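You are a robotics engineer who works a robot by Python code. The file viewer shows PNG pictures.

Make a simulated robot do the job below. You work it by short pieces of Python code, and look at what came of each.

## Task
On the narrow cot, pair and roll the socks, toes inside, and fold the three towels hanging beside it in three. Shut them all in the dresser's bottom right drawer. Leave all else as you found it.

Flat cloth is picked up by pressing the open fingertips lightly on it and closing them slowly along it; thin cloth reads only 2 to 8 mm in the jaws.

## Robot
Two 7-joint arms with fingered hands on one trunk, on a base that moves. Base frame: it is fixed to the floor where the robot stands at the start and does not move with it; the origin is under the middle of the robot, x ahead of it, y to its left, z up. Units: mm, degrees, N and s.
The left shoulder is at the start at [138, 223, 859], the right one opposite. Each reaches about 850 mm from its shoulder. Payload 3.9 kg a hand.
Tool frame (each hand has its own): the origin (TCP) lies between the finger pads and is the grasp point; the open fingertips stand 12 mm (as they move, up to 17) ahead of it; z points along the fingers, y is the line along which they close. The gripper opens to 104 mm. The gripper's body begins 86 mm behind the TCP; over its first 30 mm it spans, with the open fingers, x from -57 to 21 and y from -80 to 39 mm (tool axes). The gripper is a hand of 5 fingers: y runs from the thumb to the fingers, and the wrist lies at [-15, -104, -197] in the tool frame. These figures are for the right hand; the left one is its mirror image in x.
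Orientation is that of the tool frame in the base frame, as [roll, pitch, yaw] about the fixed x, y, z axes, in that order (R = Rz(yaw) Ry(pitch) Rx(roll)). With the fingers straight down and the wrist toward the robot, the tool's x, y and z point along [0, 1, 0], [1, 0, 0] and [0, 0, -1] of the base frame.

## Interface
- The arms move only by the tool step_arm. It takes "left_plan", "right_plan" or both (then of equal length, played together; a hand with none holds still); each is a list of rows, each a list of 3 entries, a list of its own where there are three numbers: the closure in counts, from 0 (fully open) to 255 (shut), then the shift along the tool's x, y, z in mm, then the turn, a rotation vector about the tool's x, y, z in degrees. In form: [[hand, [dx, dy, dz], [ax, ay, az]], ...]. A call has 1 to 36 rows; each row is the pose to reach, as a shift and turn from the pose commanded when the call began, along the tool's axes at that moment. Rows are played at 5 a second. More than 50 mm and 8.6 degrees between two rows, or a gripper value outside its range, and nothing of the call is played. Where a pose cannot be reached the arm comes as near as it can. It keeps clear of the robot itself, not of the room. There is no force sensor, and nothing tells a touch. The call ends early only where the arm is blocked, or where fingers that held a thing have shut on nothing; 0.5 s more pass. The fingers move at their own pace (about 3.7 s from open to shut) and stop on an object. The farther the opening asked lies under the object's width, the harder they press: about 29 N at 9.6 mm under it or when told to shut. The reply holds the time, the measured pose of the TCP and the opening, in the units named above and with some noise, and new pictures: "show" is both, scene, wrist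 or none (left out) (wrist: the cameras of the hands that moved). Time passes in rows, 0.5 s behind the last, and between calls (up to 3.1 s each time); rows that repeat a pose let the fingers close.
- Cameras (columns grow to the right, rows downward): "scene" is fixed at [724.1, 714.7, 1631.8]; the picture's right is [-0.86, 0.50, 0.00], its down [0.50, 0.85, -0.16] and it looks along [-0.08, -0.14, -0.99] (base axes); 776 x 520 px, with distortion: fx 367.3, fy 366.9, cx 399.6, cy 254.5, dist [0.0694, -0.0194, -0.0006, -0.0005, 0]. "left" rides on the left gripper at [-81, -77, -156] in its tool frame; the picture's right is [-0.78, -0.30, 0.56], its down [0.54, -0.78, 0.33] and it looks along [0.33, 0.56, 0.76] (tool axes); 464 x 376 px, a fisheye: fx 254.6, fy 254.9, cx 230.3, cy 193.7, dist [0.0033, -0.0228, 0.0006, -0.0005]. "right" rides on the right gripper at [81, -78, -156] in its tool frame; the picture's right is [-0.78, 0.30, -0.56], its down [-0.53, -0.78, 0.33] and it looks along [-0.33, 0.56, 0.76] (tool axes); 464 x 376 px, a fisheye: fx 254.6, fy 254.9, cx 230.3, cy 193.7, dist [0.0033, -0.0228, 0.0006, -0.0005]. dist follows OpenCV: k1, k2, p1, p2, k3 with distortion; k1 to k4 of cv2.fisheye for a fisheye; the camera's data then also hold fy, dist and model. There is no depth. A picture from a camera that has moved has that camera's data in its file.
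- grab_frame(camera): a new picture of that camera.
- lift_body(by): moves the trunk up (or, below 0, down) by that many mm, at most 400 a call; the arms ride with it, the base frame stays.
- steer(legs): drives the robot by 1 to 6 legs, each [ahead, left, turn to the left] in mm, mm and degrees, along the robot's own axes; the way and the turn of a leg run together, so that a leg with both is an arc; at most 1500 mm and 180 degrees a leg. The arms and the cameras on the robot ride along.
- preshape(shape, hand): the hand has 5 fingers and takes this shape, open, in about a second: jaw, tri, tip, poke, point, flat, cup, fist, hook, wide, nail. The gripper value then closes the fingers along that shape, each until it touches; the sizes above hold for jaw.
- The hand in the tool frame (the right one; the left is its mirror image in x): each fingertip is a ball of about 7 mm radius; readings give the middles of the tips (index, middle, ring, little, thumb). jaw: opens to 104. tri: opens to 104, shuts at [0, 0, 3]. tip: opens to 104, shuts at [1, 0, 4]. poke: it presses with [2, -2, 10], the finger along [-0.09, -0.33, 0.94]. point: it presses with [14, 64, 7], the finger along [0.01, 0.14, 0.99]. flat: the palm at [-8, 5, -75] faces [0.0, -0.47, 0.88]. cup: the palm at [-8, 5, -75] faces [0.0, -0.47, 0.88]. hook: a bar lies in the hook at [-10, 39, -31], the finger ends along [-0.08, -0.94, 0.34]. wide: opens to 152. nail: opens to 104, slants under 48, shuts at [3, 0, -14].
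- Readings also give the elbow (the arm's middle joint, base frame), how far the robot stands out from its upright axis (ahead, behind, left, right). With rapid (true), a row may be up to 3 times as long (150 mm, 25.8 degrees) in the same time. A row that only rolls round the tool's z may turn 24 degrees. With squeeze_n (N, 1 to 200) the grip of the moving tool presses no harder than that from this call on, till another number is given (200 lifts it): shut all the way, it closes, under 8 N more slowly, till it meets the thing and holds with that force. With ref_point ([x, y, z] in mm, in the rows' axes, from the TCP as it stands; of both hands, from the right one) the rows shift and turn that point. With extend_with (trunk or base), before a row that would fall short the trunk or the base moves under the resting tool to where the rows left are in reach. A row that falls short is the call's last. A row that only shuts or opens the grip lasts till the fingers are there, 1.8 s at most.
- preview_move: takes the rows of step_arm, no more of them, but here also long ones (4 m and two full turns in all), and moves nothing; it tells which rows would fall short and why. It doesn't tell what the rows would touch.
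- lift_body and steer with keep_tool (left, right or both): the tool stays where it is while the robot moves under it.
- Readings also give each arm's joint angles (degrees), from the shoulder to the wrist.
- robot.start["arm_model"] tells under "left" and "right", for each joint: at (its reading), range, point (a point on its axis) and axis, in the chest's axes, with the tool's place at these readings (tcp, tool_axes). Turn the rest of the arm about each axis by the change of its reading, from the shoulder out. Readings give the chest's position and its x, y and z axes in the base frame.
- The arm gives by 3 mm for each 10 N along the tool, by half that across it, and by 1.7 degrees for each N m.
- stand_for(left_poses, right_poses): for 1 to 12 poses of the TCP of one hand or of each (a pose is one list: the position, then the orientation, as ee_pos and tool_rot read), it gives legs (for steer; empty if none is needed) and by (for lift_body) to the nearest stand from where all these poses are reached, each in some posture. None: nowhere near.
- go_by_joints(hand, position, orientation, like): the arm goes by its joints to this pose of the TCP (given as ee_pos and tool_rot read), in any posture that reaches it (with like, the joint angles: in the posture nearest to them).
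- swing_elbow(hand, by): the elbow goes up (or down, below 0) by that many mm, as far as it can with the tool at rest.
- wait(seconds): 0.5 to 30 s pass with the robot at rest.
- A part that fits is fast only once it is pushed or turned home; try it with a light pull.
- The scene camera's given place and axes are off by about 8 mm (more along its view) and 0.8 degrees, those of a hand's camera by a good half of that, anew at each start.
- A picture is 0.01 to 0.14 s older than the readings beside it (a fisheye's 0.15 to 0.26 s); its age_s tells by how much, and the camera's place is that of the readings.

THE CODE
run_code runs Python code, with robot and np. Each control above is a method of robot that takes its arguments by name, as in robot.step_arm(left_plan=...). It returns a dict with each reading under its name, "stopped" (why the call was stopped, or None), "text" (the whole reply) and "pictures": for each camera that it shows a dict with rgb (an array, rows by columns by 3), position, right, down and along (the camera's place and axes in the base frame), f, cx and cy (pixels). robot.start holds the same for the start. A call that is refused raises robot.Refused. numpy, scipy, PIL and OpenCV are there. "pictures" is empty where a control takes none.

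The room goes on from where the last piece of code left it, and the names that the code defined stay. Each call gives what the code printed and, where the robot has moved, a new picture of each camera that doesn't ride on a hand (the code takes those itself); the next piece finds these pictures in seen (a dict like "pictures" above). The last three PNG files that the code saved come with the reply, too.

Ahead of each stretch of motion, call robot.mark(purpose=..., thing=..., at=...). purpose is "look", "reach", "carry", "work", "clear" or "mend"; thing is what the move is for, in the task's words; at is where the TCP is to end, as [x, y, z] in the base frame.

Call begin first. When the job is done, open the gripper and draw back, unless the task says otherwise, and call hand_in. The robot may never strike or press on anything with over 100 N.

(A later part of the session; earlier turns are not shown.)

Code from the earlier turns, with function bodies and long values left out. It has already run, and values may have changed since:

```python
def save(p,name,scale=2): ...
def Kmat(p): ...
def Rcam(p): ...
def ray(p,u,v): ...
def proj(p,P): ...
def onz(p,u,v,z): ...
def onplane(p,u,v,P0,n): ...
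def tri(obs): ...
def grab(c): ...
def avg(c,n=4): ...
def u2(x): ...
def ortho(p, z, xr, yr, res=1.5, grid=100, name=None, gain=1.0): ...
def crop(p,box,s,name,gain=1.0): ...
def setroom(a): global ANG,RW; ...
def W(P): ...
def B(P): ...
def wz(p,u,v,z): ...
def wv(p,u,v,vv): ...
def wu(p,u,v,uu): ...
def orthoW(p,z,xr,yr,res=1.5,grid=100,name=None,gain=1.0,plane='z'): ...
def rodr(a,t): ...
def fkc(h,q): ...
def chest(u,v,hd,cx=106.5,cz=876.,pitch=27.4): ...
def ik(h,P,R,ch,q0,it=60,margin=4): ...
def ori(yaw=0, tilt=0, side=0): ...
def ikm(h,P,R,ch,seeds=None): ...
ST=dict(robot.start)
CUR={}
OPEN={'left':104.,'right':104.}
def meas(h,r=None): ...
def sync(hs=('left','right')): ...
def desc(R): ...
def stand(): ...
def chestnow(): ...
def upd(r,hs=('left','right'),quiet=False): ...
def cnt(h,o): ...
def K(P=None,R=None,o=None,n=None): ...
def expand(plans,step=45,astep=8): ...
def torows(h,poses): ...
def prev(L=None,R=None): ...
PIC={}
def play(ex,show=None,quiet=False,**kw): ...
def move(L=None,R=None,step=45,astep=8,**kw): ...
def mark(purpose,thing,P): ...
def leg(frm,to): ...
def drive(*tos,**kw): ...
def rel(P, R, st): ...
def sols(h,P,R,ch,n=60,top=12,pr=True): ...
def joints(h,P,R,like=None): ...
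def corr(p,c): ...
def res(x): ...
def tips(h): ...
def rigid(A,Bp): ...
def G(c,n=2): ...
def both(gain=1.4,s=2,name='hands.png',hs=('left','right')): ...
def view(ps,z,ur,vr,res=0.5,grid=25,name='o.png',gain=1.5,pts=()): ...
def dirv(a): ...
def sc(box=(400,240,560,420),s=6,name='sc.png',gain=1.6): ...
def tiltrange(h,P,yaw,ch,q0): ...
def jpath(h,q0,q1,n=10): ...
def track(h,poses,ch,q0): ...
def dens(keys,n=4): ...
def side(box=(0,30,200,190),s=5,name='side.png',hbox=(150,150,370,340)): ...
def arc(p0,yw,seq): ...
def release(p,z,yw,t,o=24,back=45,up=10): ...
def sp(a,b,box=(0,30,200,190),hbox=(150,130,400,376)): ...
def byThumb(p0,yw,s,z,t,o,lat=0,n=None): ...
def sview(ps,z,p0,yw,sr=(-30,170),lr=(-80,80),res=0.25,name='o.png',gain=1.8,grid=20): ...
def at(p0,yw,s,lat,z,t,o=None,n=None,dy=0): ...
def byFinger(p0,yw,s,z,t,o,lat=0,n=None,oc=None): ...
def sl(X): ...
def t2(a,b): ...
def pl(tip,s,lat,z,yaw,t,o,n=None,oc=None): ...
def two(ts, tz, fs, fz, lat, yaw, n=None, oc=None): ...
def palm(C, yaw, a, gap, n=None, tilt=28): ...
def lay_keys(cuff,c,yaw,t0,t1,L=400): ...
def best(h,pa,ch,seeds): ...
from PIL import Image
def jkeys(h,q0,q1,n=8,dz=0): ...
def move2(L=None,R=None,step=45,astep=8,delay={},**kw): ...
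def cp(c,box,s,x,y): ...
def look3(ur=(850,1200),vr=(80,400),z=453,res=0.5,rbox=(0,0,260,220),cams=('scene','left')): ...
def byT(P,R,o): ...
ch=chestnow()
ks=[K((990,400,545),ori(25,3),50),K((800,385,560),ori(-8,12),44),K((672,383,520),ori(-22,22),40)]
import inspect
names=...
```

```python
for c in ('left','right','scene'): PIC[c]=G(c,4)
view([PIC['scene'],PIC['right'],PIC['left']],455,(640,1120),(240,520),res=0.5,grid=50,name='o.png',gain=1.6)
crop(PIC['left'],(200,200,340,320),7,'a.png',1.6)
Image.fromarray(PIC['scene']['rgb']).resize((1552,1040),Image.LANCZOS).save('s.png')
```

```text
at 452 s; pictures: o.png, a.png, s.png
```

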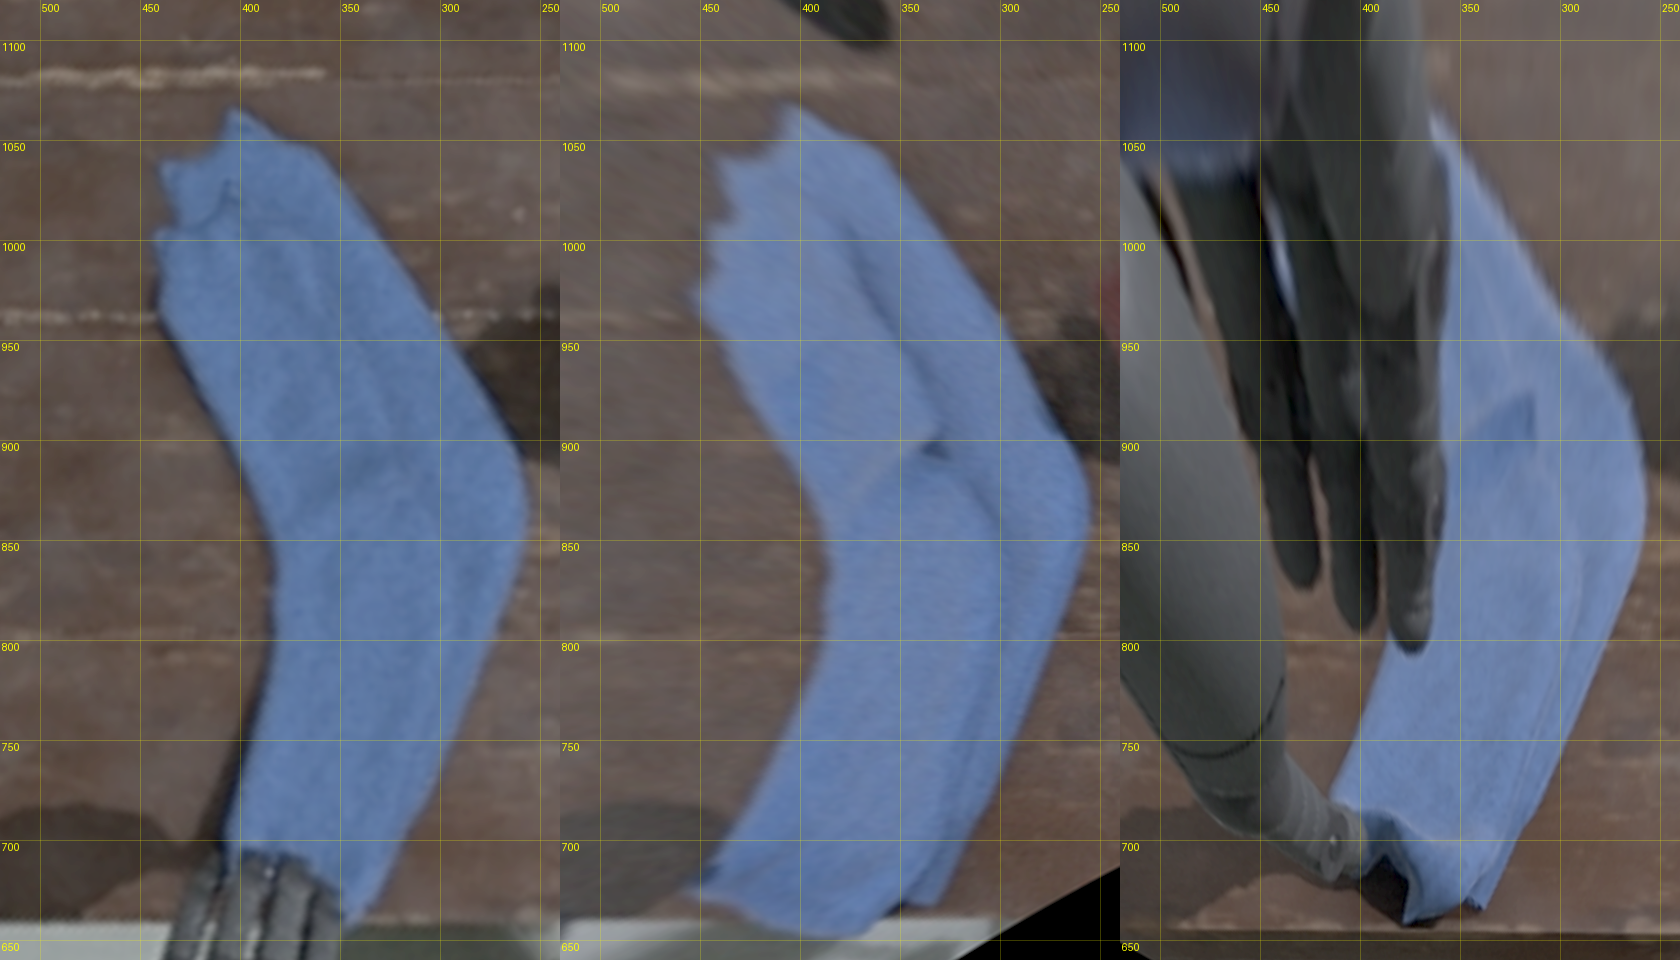

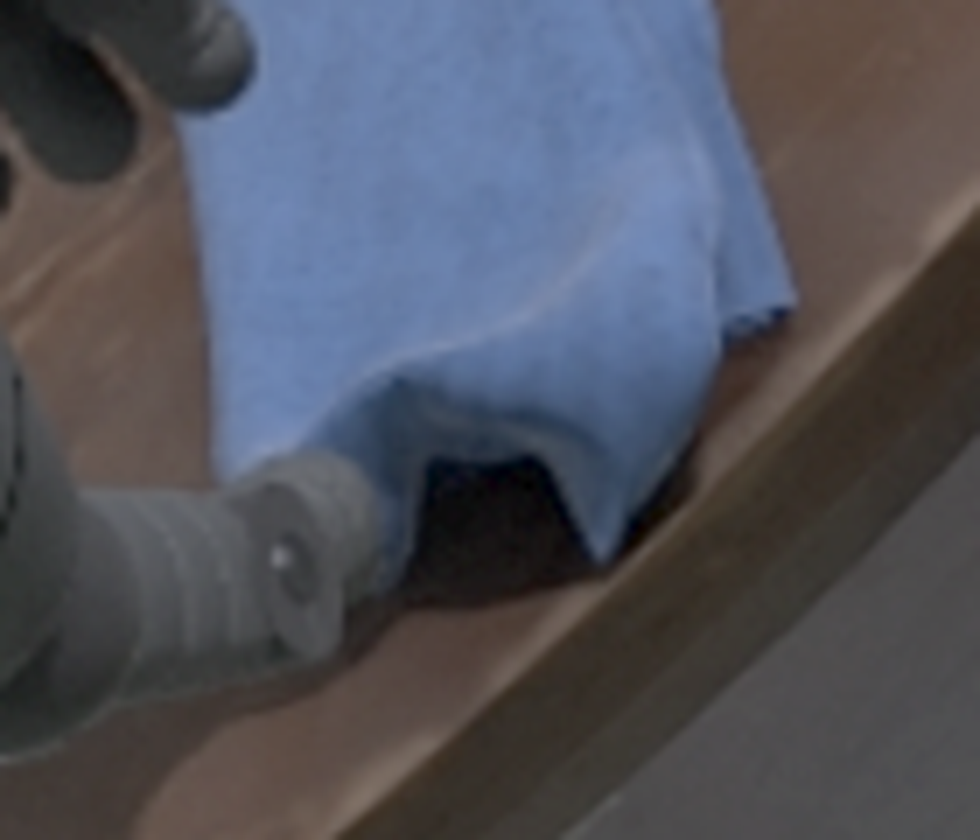

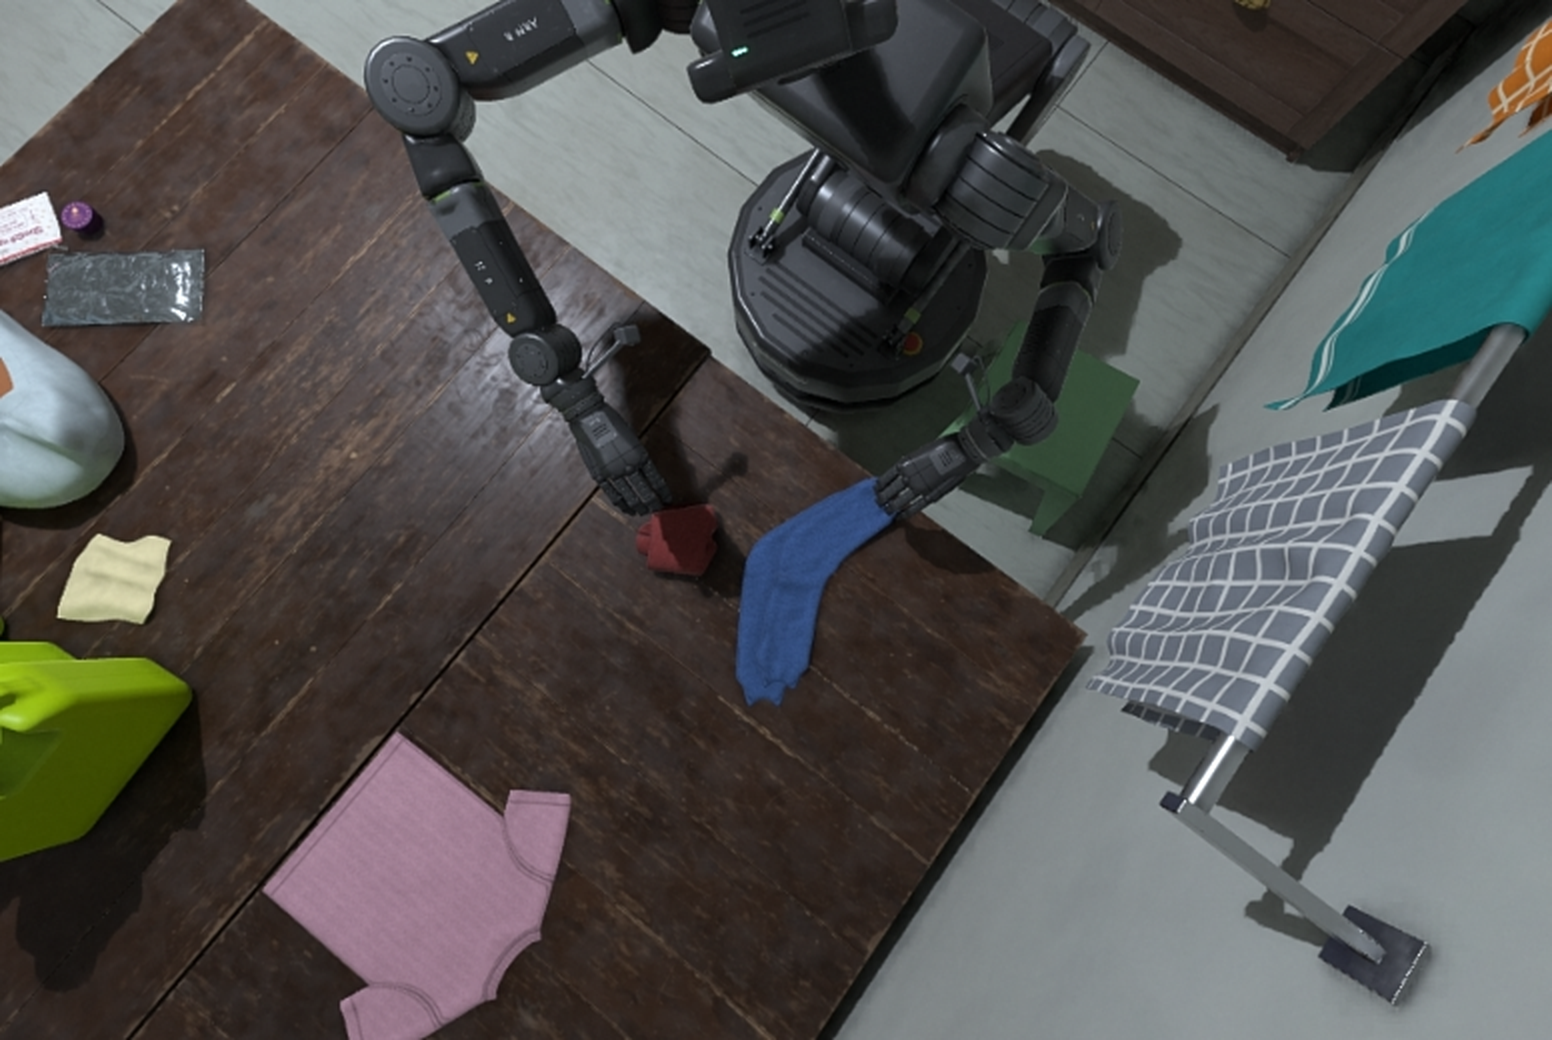

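```python
p=PIC['left']
for nm,(x,y) in dict(arch_l=(200+430/7,200+460/7),arch_r=(200+535/7,200+458/7),corner_r=(200+605/7,200+565/7),left=(200+400/7,200+590/7),top=(200+400/7,200+365/7)).items():
    print(nm,[wz(p,x,y,z).round() for z in (455,465,472,480)])
print(W(p['position']).round(), W(PIC['right']['position']).round())
crop(PIC['right'],(0,80,70,150),12,'a.png',1.6)
```

```text
arch_l [array([692., 388., 455.]), array([683., 386., 465.]), array([676., 385., 472.]), array([668., 383., 480.])]
arch_r [array([679., 376., 455.]), array([670., 375., 465.]), array([663., 374., 472.]), array([656., 373., 480.])]
corner_r [array([657., 378., 455.]), array([649., 377., 465.]), array([644., 376., 472.]), array([638., 375., 480.])]
left [array([678., 402., 455.]), array([670., 399., 465.]), array([663., 397., 472.]), array([656., 395., 480.])]
top [array([710., 382., 455.]), array([700., 381., 465.]), array([692., 380., 472.]), array([684., 379., 480.])]
[518. 356. 635.] [778.  -3. 685.]
at 452 s; pictures: a.png
```

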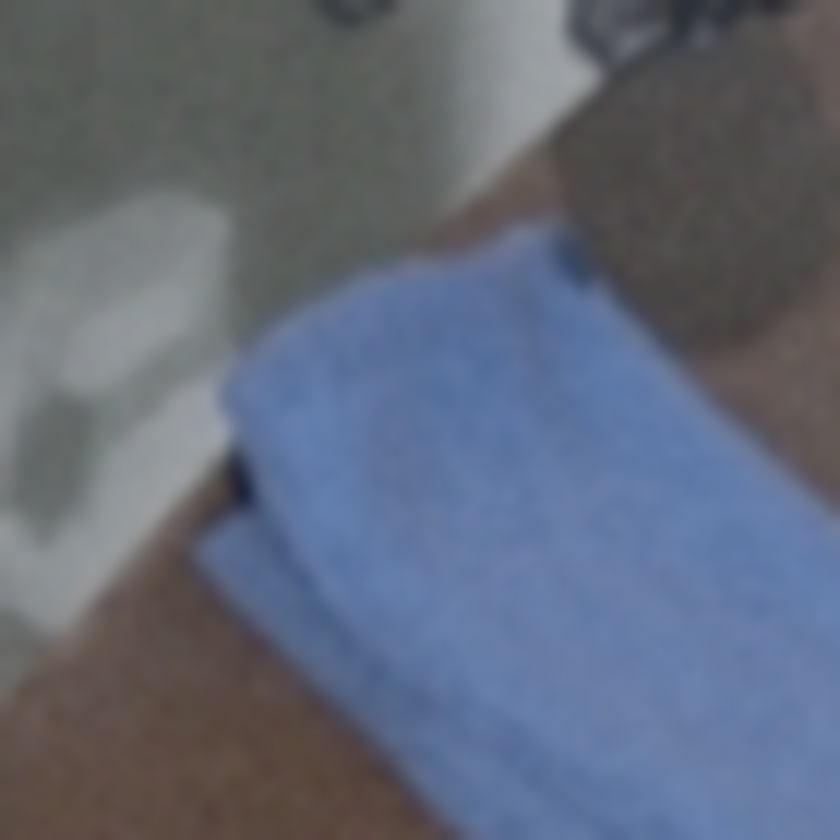

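```python
p0=np.array([681.,379.]); yw=-22; d_=dirv(yw)
mark('mend','blue sock',(681,379,472))
L=[two(38,468,-20,492,0,-22),two(34,464.5,-22,486,0,-22,n=1),two(12,464.5,-20,481,0,-22,n=3),pl('c',0,0,472,-22,22,0,n=4),K(n=2)]
r=move(L=L,squeeze_n=25)
r=move(L=[K((700,376,505),ori(-22,26),0,2),K((735,375,545),ori(-24,32),0,2)])
both()
```

```text
t=455.1 stand=[277.8  45.3  -0.1] chestz=875.9
 left: P=[681.4 378.3 472.8] err=[ 0.4 -0.7  0.8] yaw-22 z[0.35, -0.14, -0.93] open=0.0 elbow=[237. 367. 604.] q=[-11, 16, 32, 126, 73, -51, -51]
t=456.8 stand=[277.8  45.3  -0.1] chestz=875.8
 left: P=[734.9 374.2 545.5] err=[-0.1 -0.8  0.5] yaw-24 z[0.48, -0.22, -0.85] open=0.0 elbow=[279. 389. 587.] q=[-3, 20, 34, 127, 79, -52, -47]
at 457 s; pictures: scene, hands.png
```

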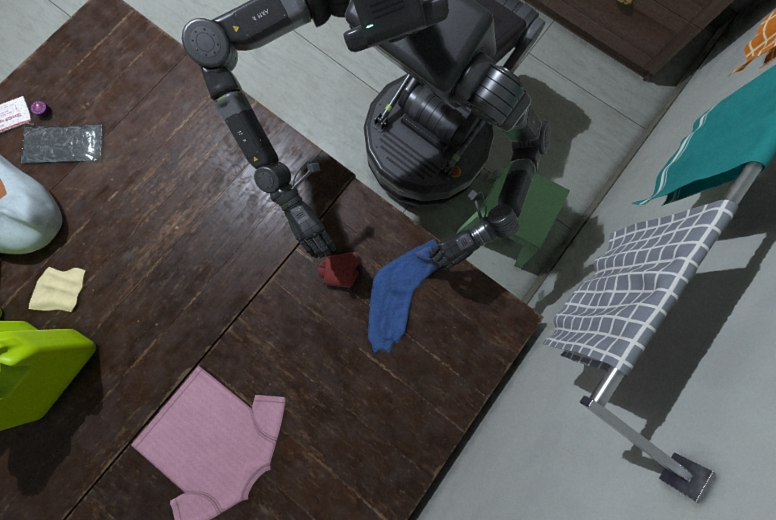

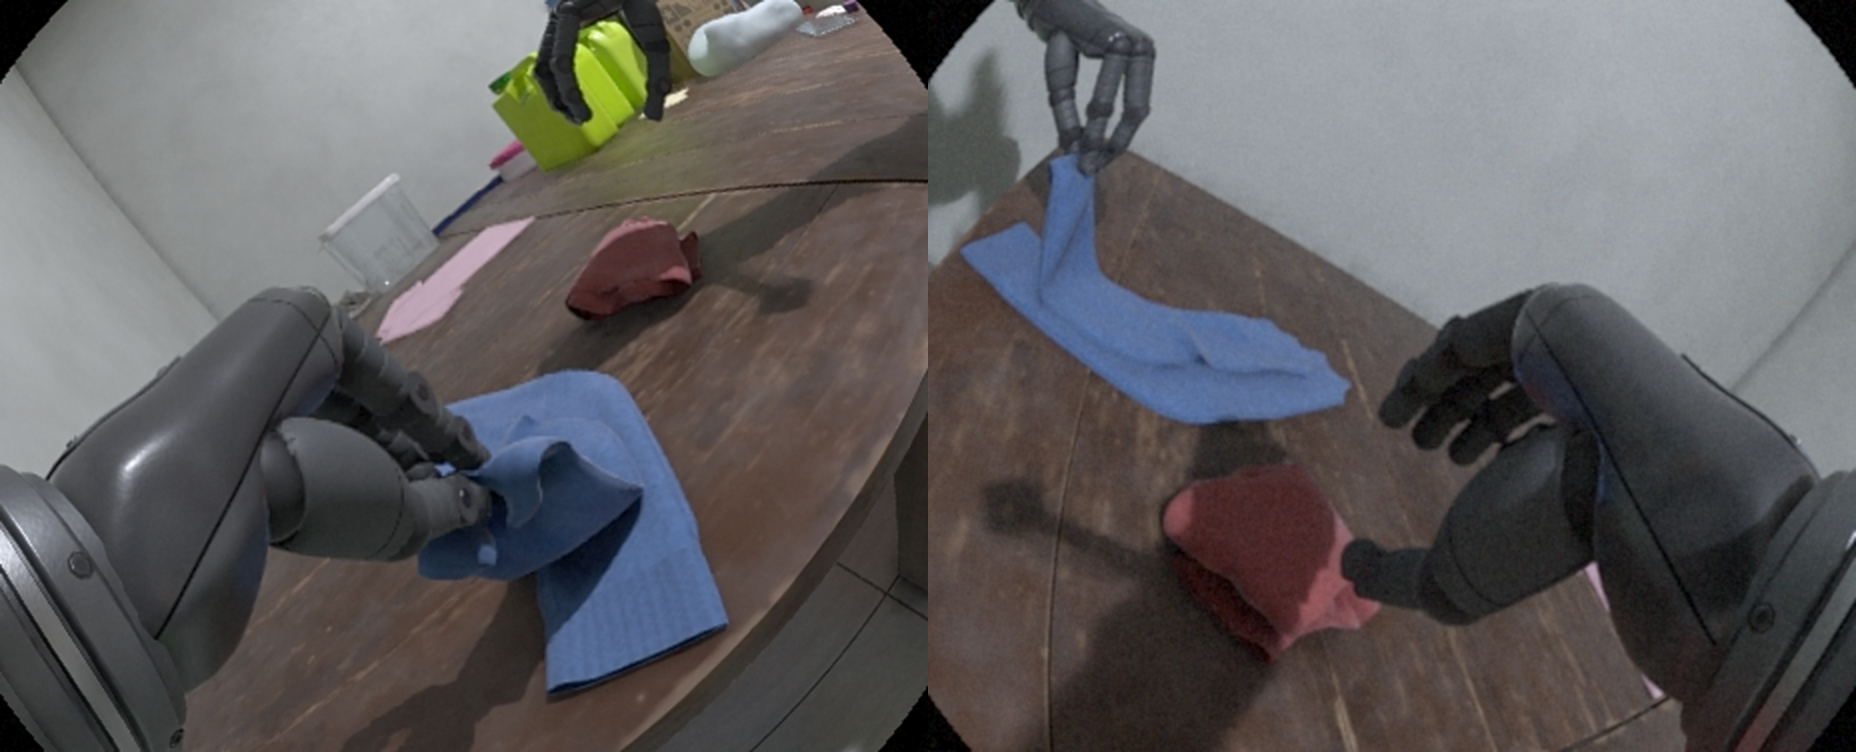

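```python
mark('mend','blue sock',(1015,378,812))
L=[K((800,375,600),ori(-27,38)),K((870,378,660),ori(-30,44)),K((935,372,755),ori(-33,50)),K((1012,378,815),ori(-35,52)),K(n=3)]
r=prev(L=L[:-1])
if 'every row' in r['text']:
    r=move(L=L,step=30)
    look3((850,1200),(240,520),rbox=(40,0,300,240))
```

```text
every row is in reach
left fingertips at the last pose, as now bent (base frame): [[801.0, 721.0, 817.0], [803.0, 741.0, 815.0], [801.0, 757.0, 815.0], [797.0, 773.0, 825.0], [794.0, 731.0, 807.0]]
t=460.4 stand=[277.8  45.3  -0.1] chestz=876.2
 left: P=[1011.7  377.   815.7] err=[-0.3 -1.   0.7] yaw-35 z[0.65, -0.45, -0.61] open=0.0 elbow=[601. 467. 674.] q=[67, 38, 6, 87, 87, -57, -39]
at 462 s; pictures: scene, o.png, a.png
```

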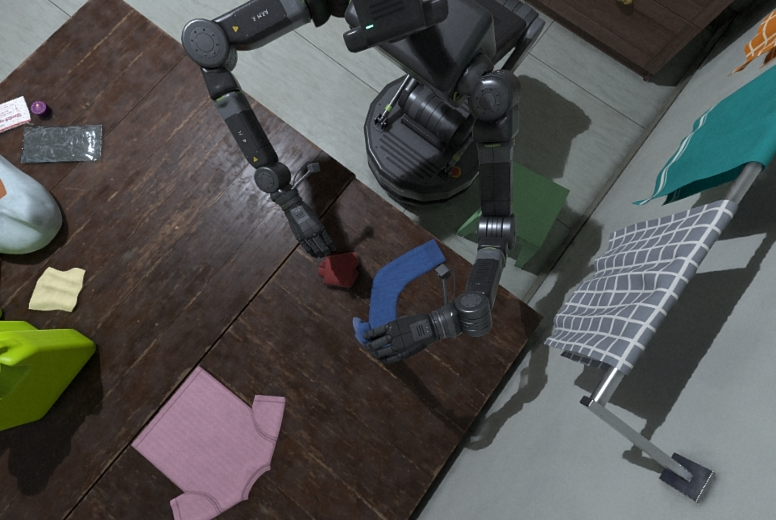

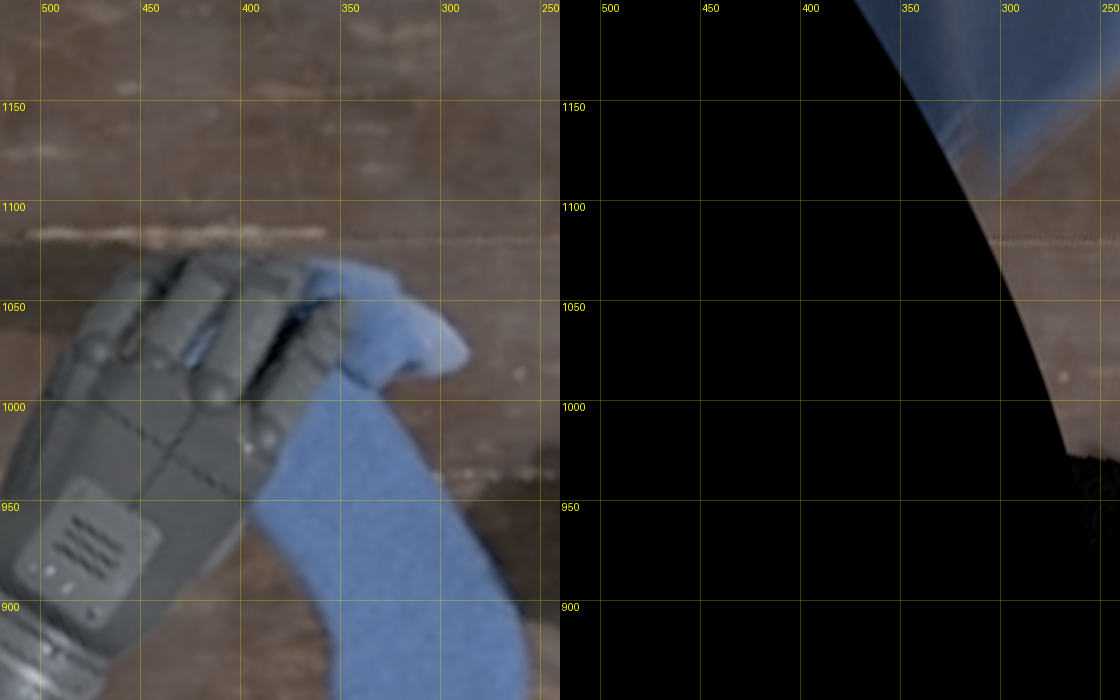

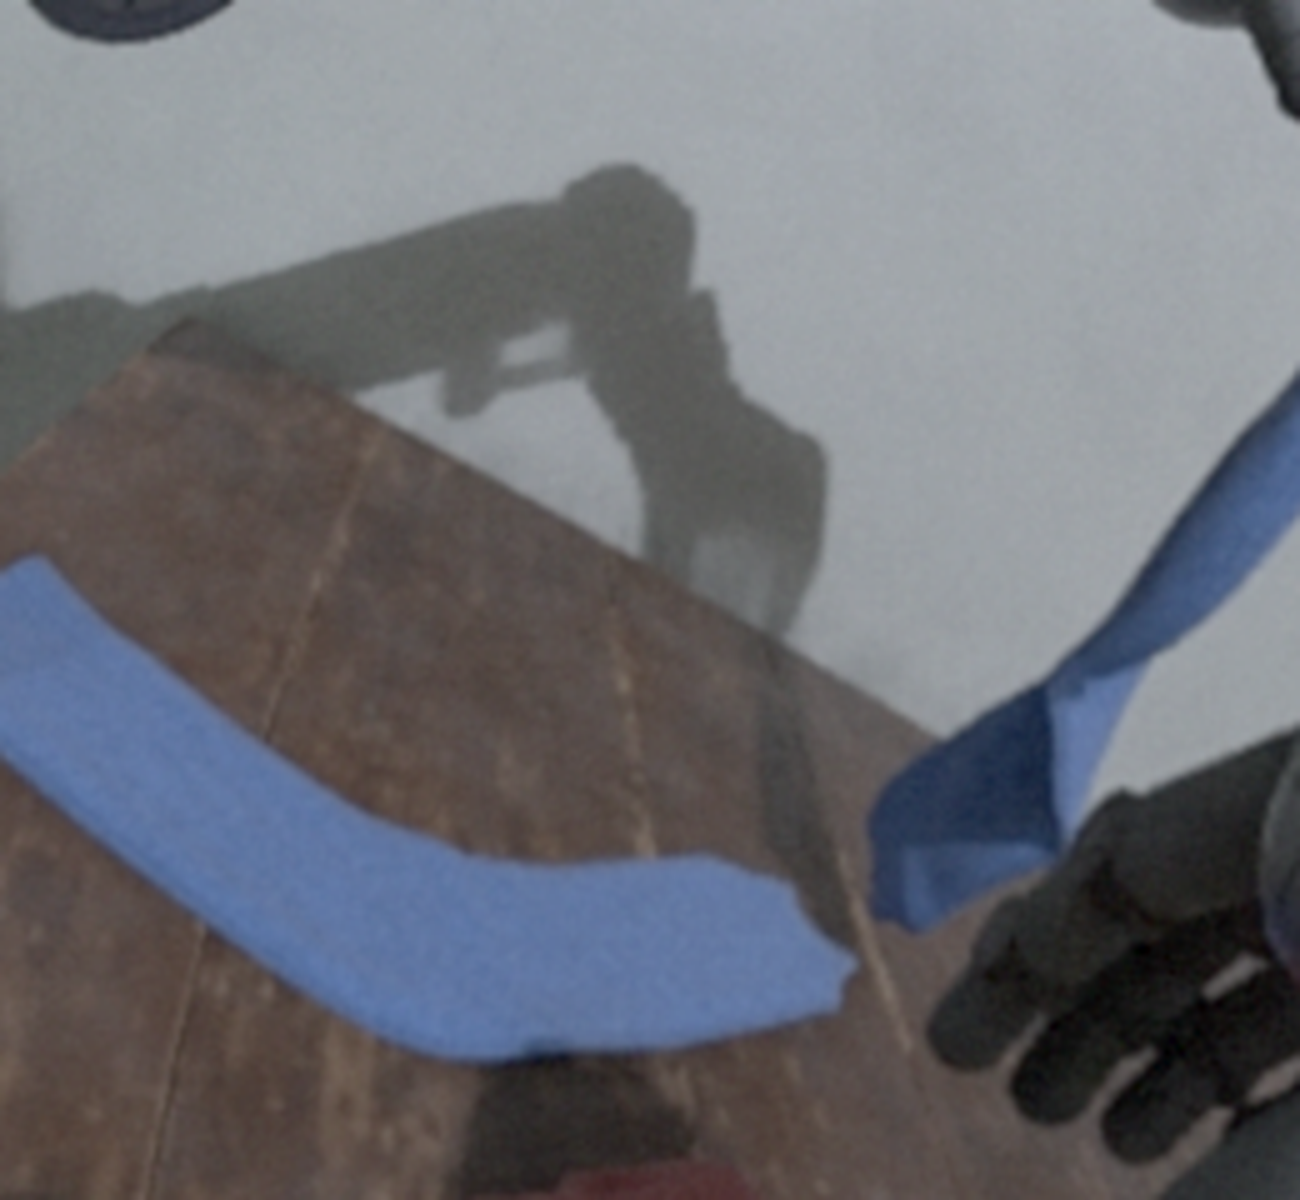

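```python
PIC['left']=G('left',4); PIC['right']=G('right',6)
crop(PIC['left'],(180,150,464,376),4,'b.png',1.6)
crop(PIC['right'],(170,20,370,220),5,'a.png',1.6)
view([PIC['right']],451,(950,1250),(350,760),res=0.5,grid=50,name='o.png',gain=1.6)
```

```text
at 462 s; pictures: b.png, a.png, o.png
```

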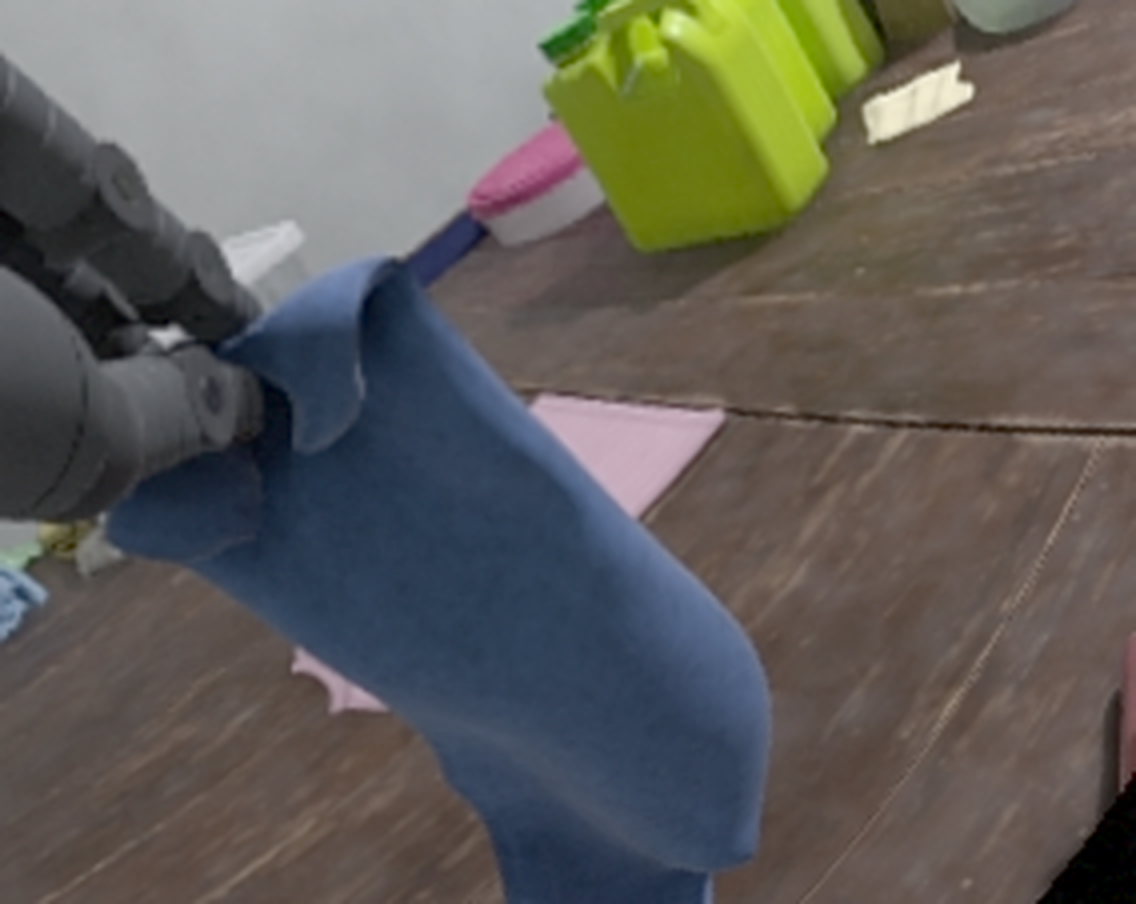

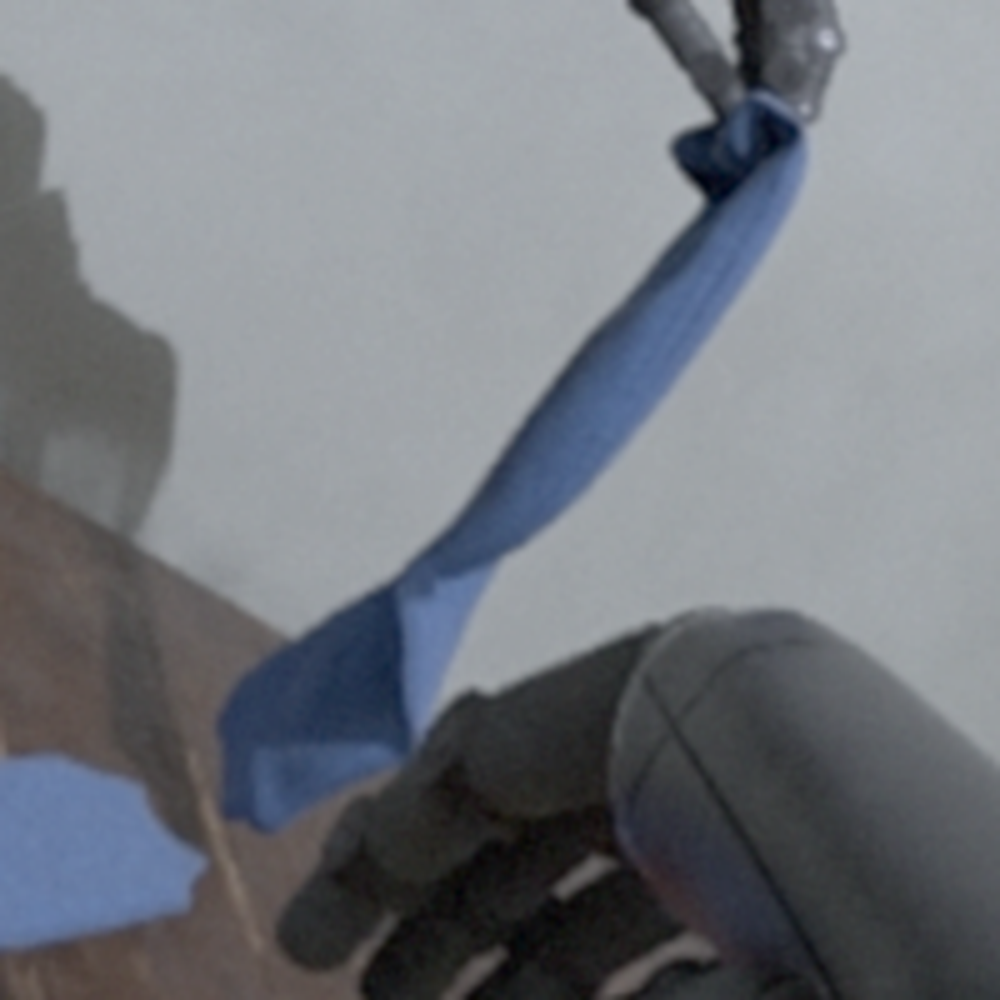

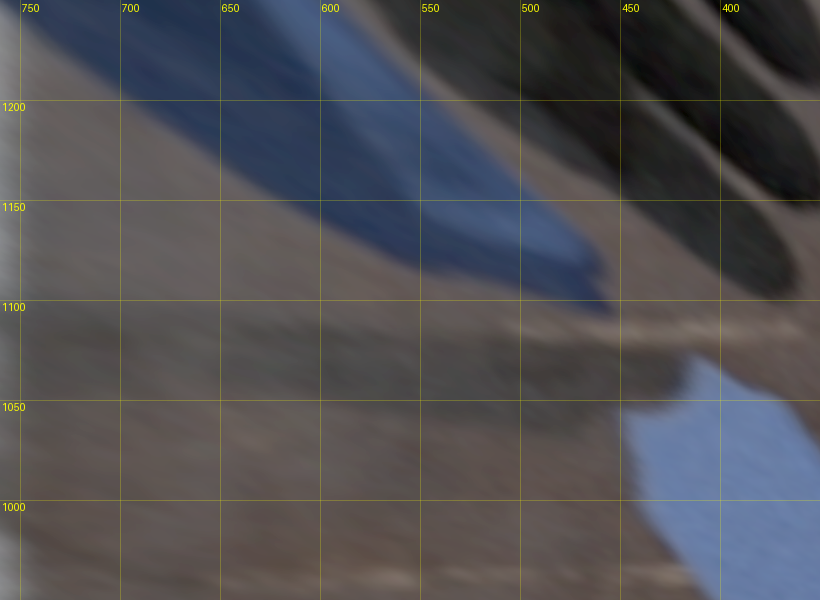

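```python
mark('work','blue sock',(975,372,768))
L=[K((1018,396,800),ori(-35,52),0,2),K((1010,392,784),ori(-35,52),0,2),K((978,370,768),ori(-35,52),0,2)]
r=move(L=L,step=30)
PIC['left']=G('left',4); PIC['right']=G('right',6); PIC['scene']=G('scene',4)
crop(PIC['right'],(120,60,320,260),5,'a.png',1.6)
view([PIC['scene'],PIC['right']],456,(850,1150),(240,520),res=0.5,grid=50,name='o.png',gain=1.6)
```

```text
t=463.8 stand=[277.8  45.3  -0.1] chestz=876.2
 left: P=[977.4 369.2 768.8] err=[-0.6 -0.8  0.8] yaw-35 z[0.65, -0.45, -0.61] open=0.0 elbow=[557. 465. 637.] q=[55, 36, 11, 95, 88, -55, -40]
at 466 s; pictures: scene, a.png, o.png
```

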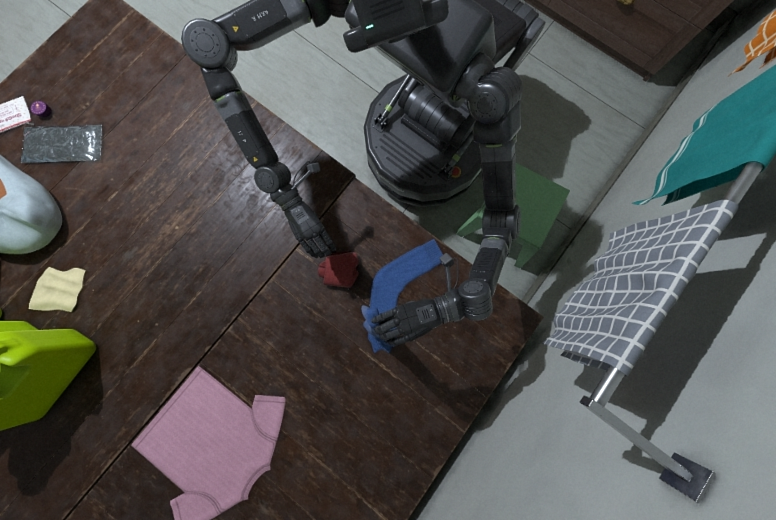

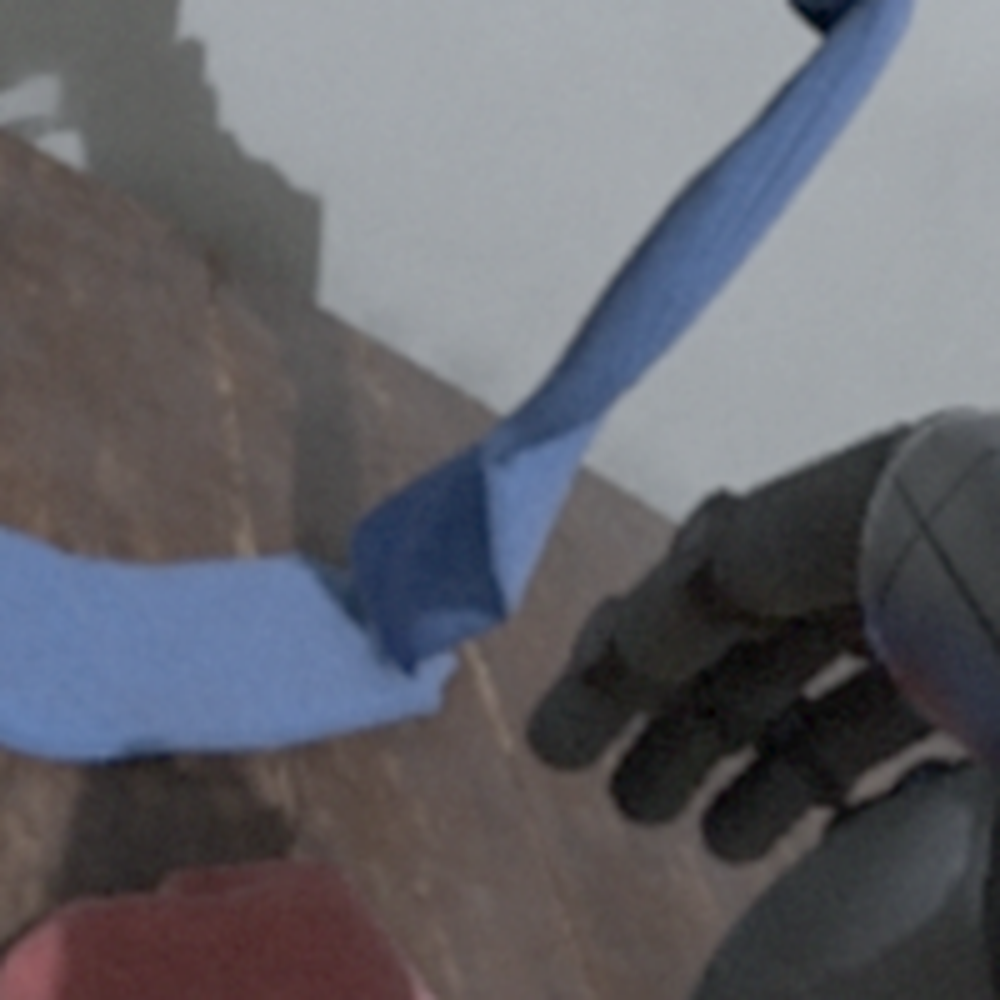

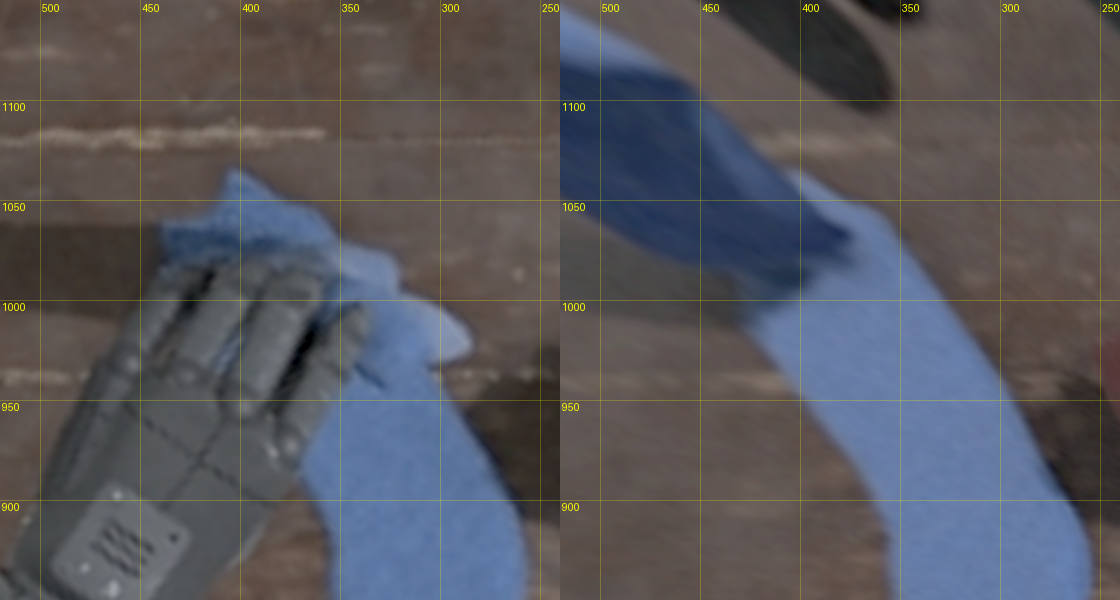

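```python
p=PIC['right']; C=W(p['position'])
def rr(x,y):
    a=wz(p,x,y,400.); d=a-C; return d/np.linalg.norm(d)
dl=np.array([977.4,369.2,768.8])-np.array([1011.7,377,815.7])
for nm,(a,b) in dict(crease=((250,137),(219,152)),outer=((252,170),(221,183)),left=((214,163),(191,166)),tip=((224,186),(202,194)),heel=((269,132),(239,145))).items():
    try:
        d1=rr(*a); d2=rr(*b)
        A=np.c_[d1,-d2]; t,res,_,_=np.linalg.lstsq(A,-dl,rcond=None)
        print(nm,(C+t[1]*d2).round(),np.sqrt(res).round(1), [wv(p,*b,v).round() for v in (350,380,410)])
    except Exception as e: print(nm,e)
crop(PIC['left'],(230,200,464,376),5,'b.png',1.8)
crop(PIC['scene'],(340,290,420,370),10,'s.png',1.8)
```

```text
crease [981. 341. 564.] [2.6] [array([986., 350., 561.]), array([1004.,  380.,  551.]), array([1022.,  410.,  540.])]
outer [1012.  322.  525.] [2.] [array([1032.,  350.,  511.]), array([1054.,  380.,  496.]), array([1075.,  410.,  481.])]
left [1038.  497.  443.] [17.] [array([962., 350., 514.]), array([977., 380., 500.]), array([993., 410., 485.])]
tip [1094.  465.  404.] [5.1] [array([1016.,  350.,  473.]), array([1036.,  380.,  455.]), array([1057.,  410.,  437.])]
heel [1005.  347.  591.] [0.6] [array([1007.,  350.,  590.]), array([1027.,  380.,  582.]), array([1046.,  410.,  574.])]
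at 466 s; pictures: b.png, s.png
```

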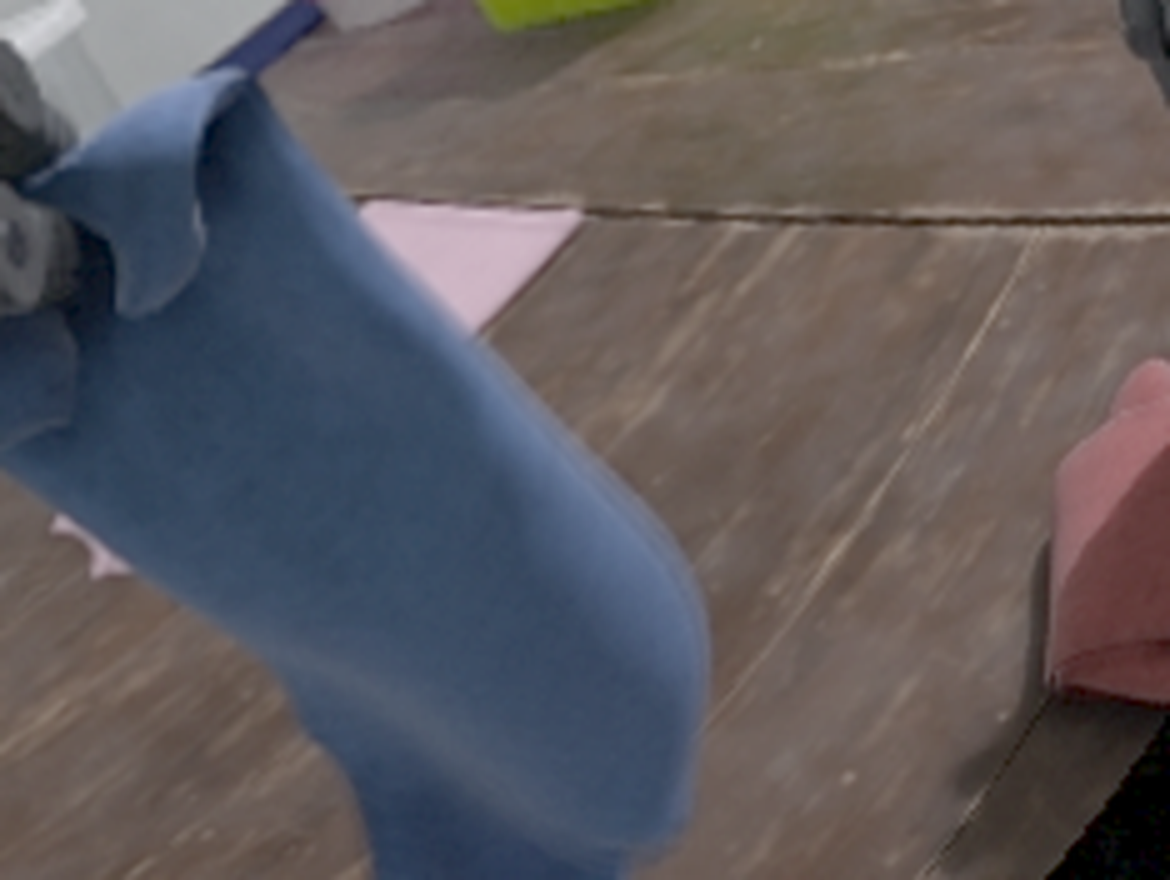

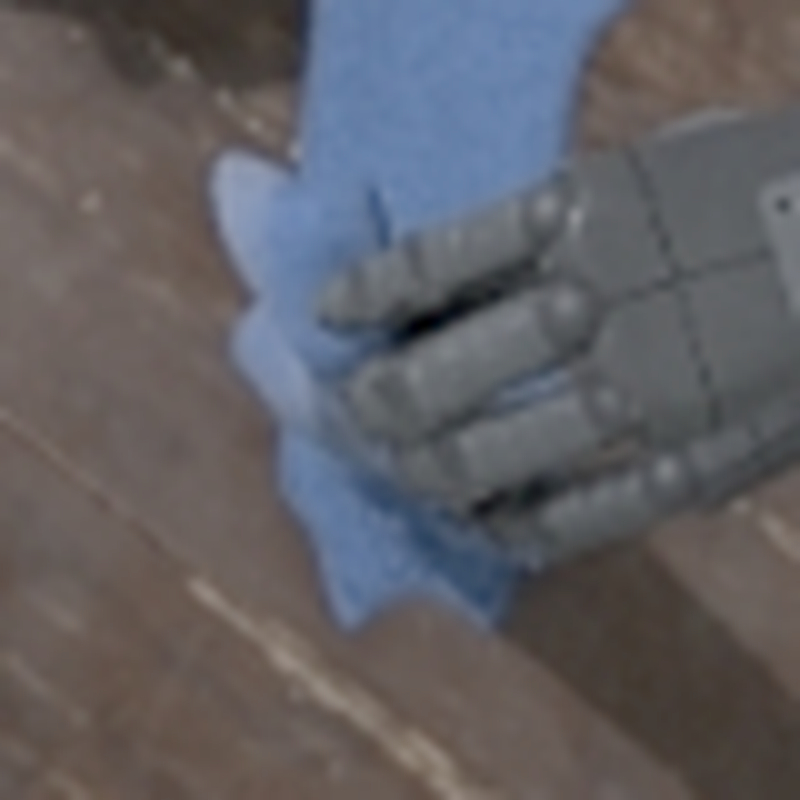

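```python
mark('work','blue sock',(915,347,690))
R_=ori(-35,52)
L=[K((1000,385,800),R_,0,2),K((1040,420,798),R_,0,3),K(n=1),K((1033,415,779),R_,0,2),K((1000,393,763),R_,0,2),K((958,367,733),R_,0,2),K((915,347,690),ori(-33,48),0,2)]
r=move(L=L,step=30)
PIC['left']=G('left',4); PIC['right']=G('right',6); PIC['scene']=G('scene',4)
crop(PIC['right'],(80,60,280,260),5,'a.png',1.6)
view([PIC['scene'],PIC['right'],PIC['left']],456,(850,1150),(240,520),res=0.5,grid=50,name='o.png',gain=1.6)
```

```text
t=469.4 stand=[277.8  45.3  -0.1] chestz=876.0
 left: P=[914.8 346.4 690.2] err=[-0.2 -0.6  0.2] yaw-33 z[0.62, -0.41, -0.67] open=0.0 elbow=[479. 450. 593.] q=[36, 33, 17, 109, 84, -52, -39]
at 470 s; pictures: scene, a.png, o.png
```

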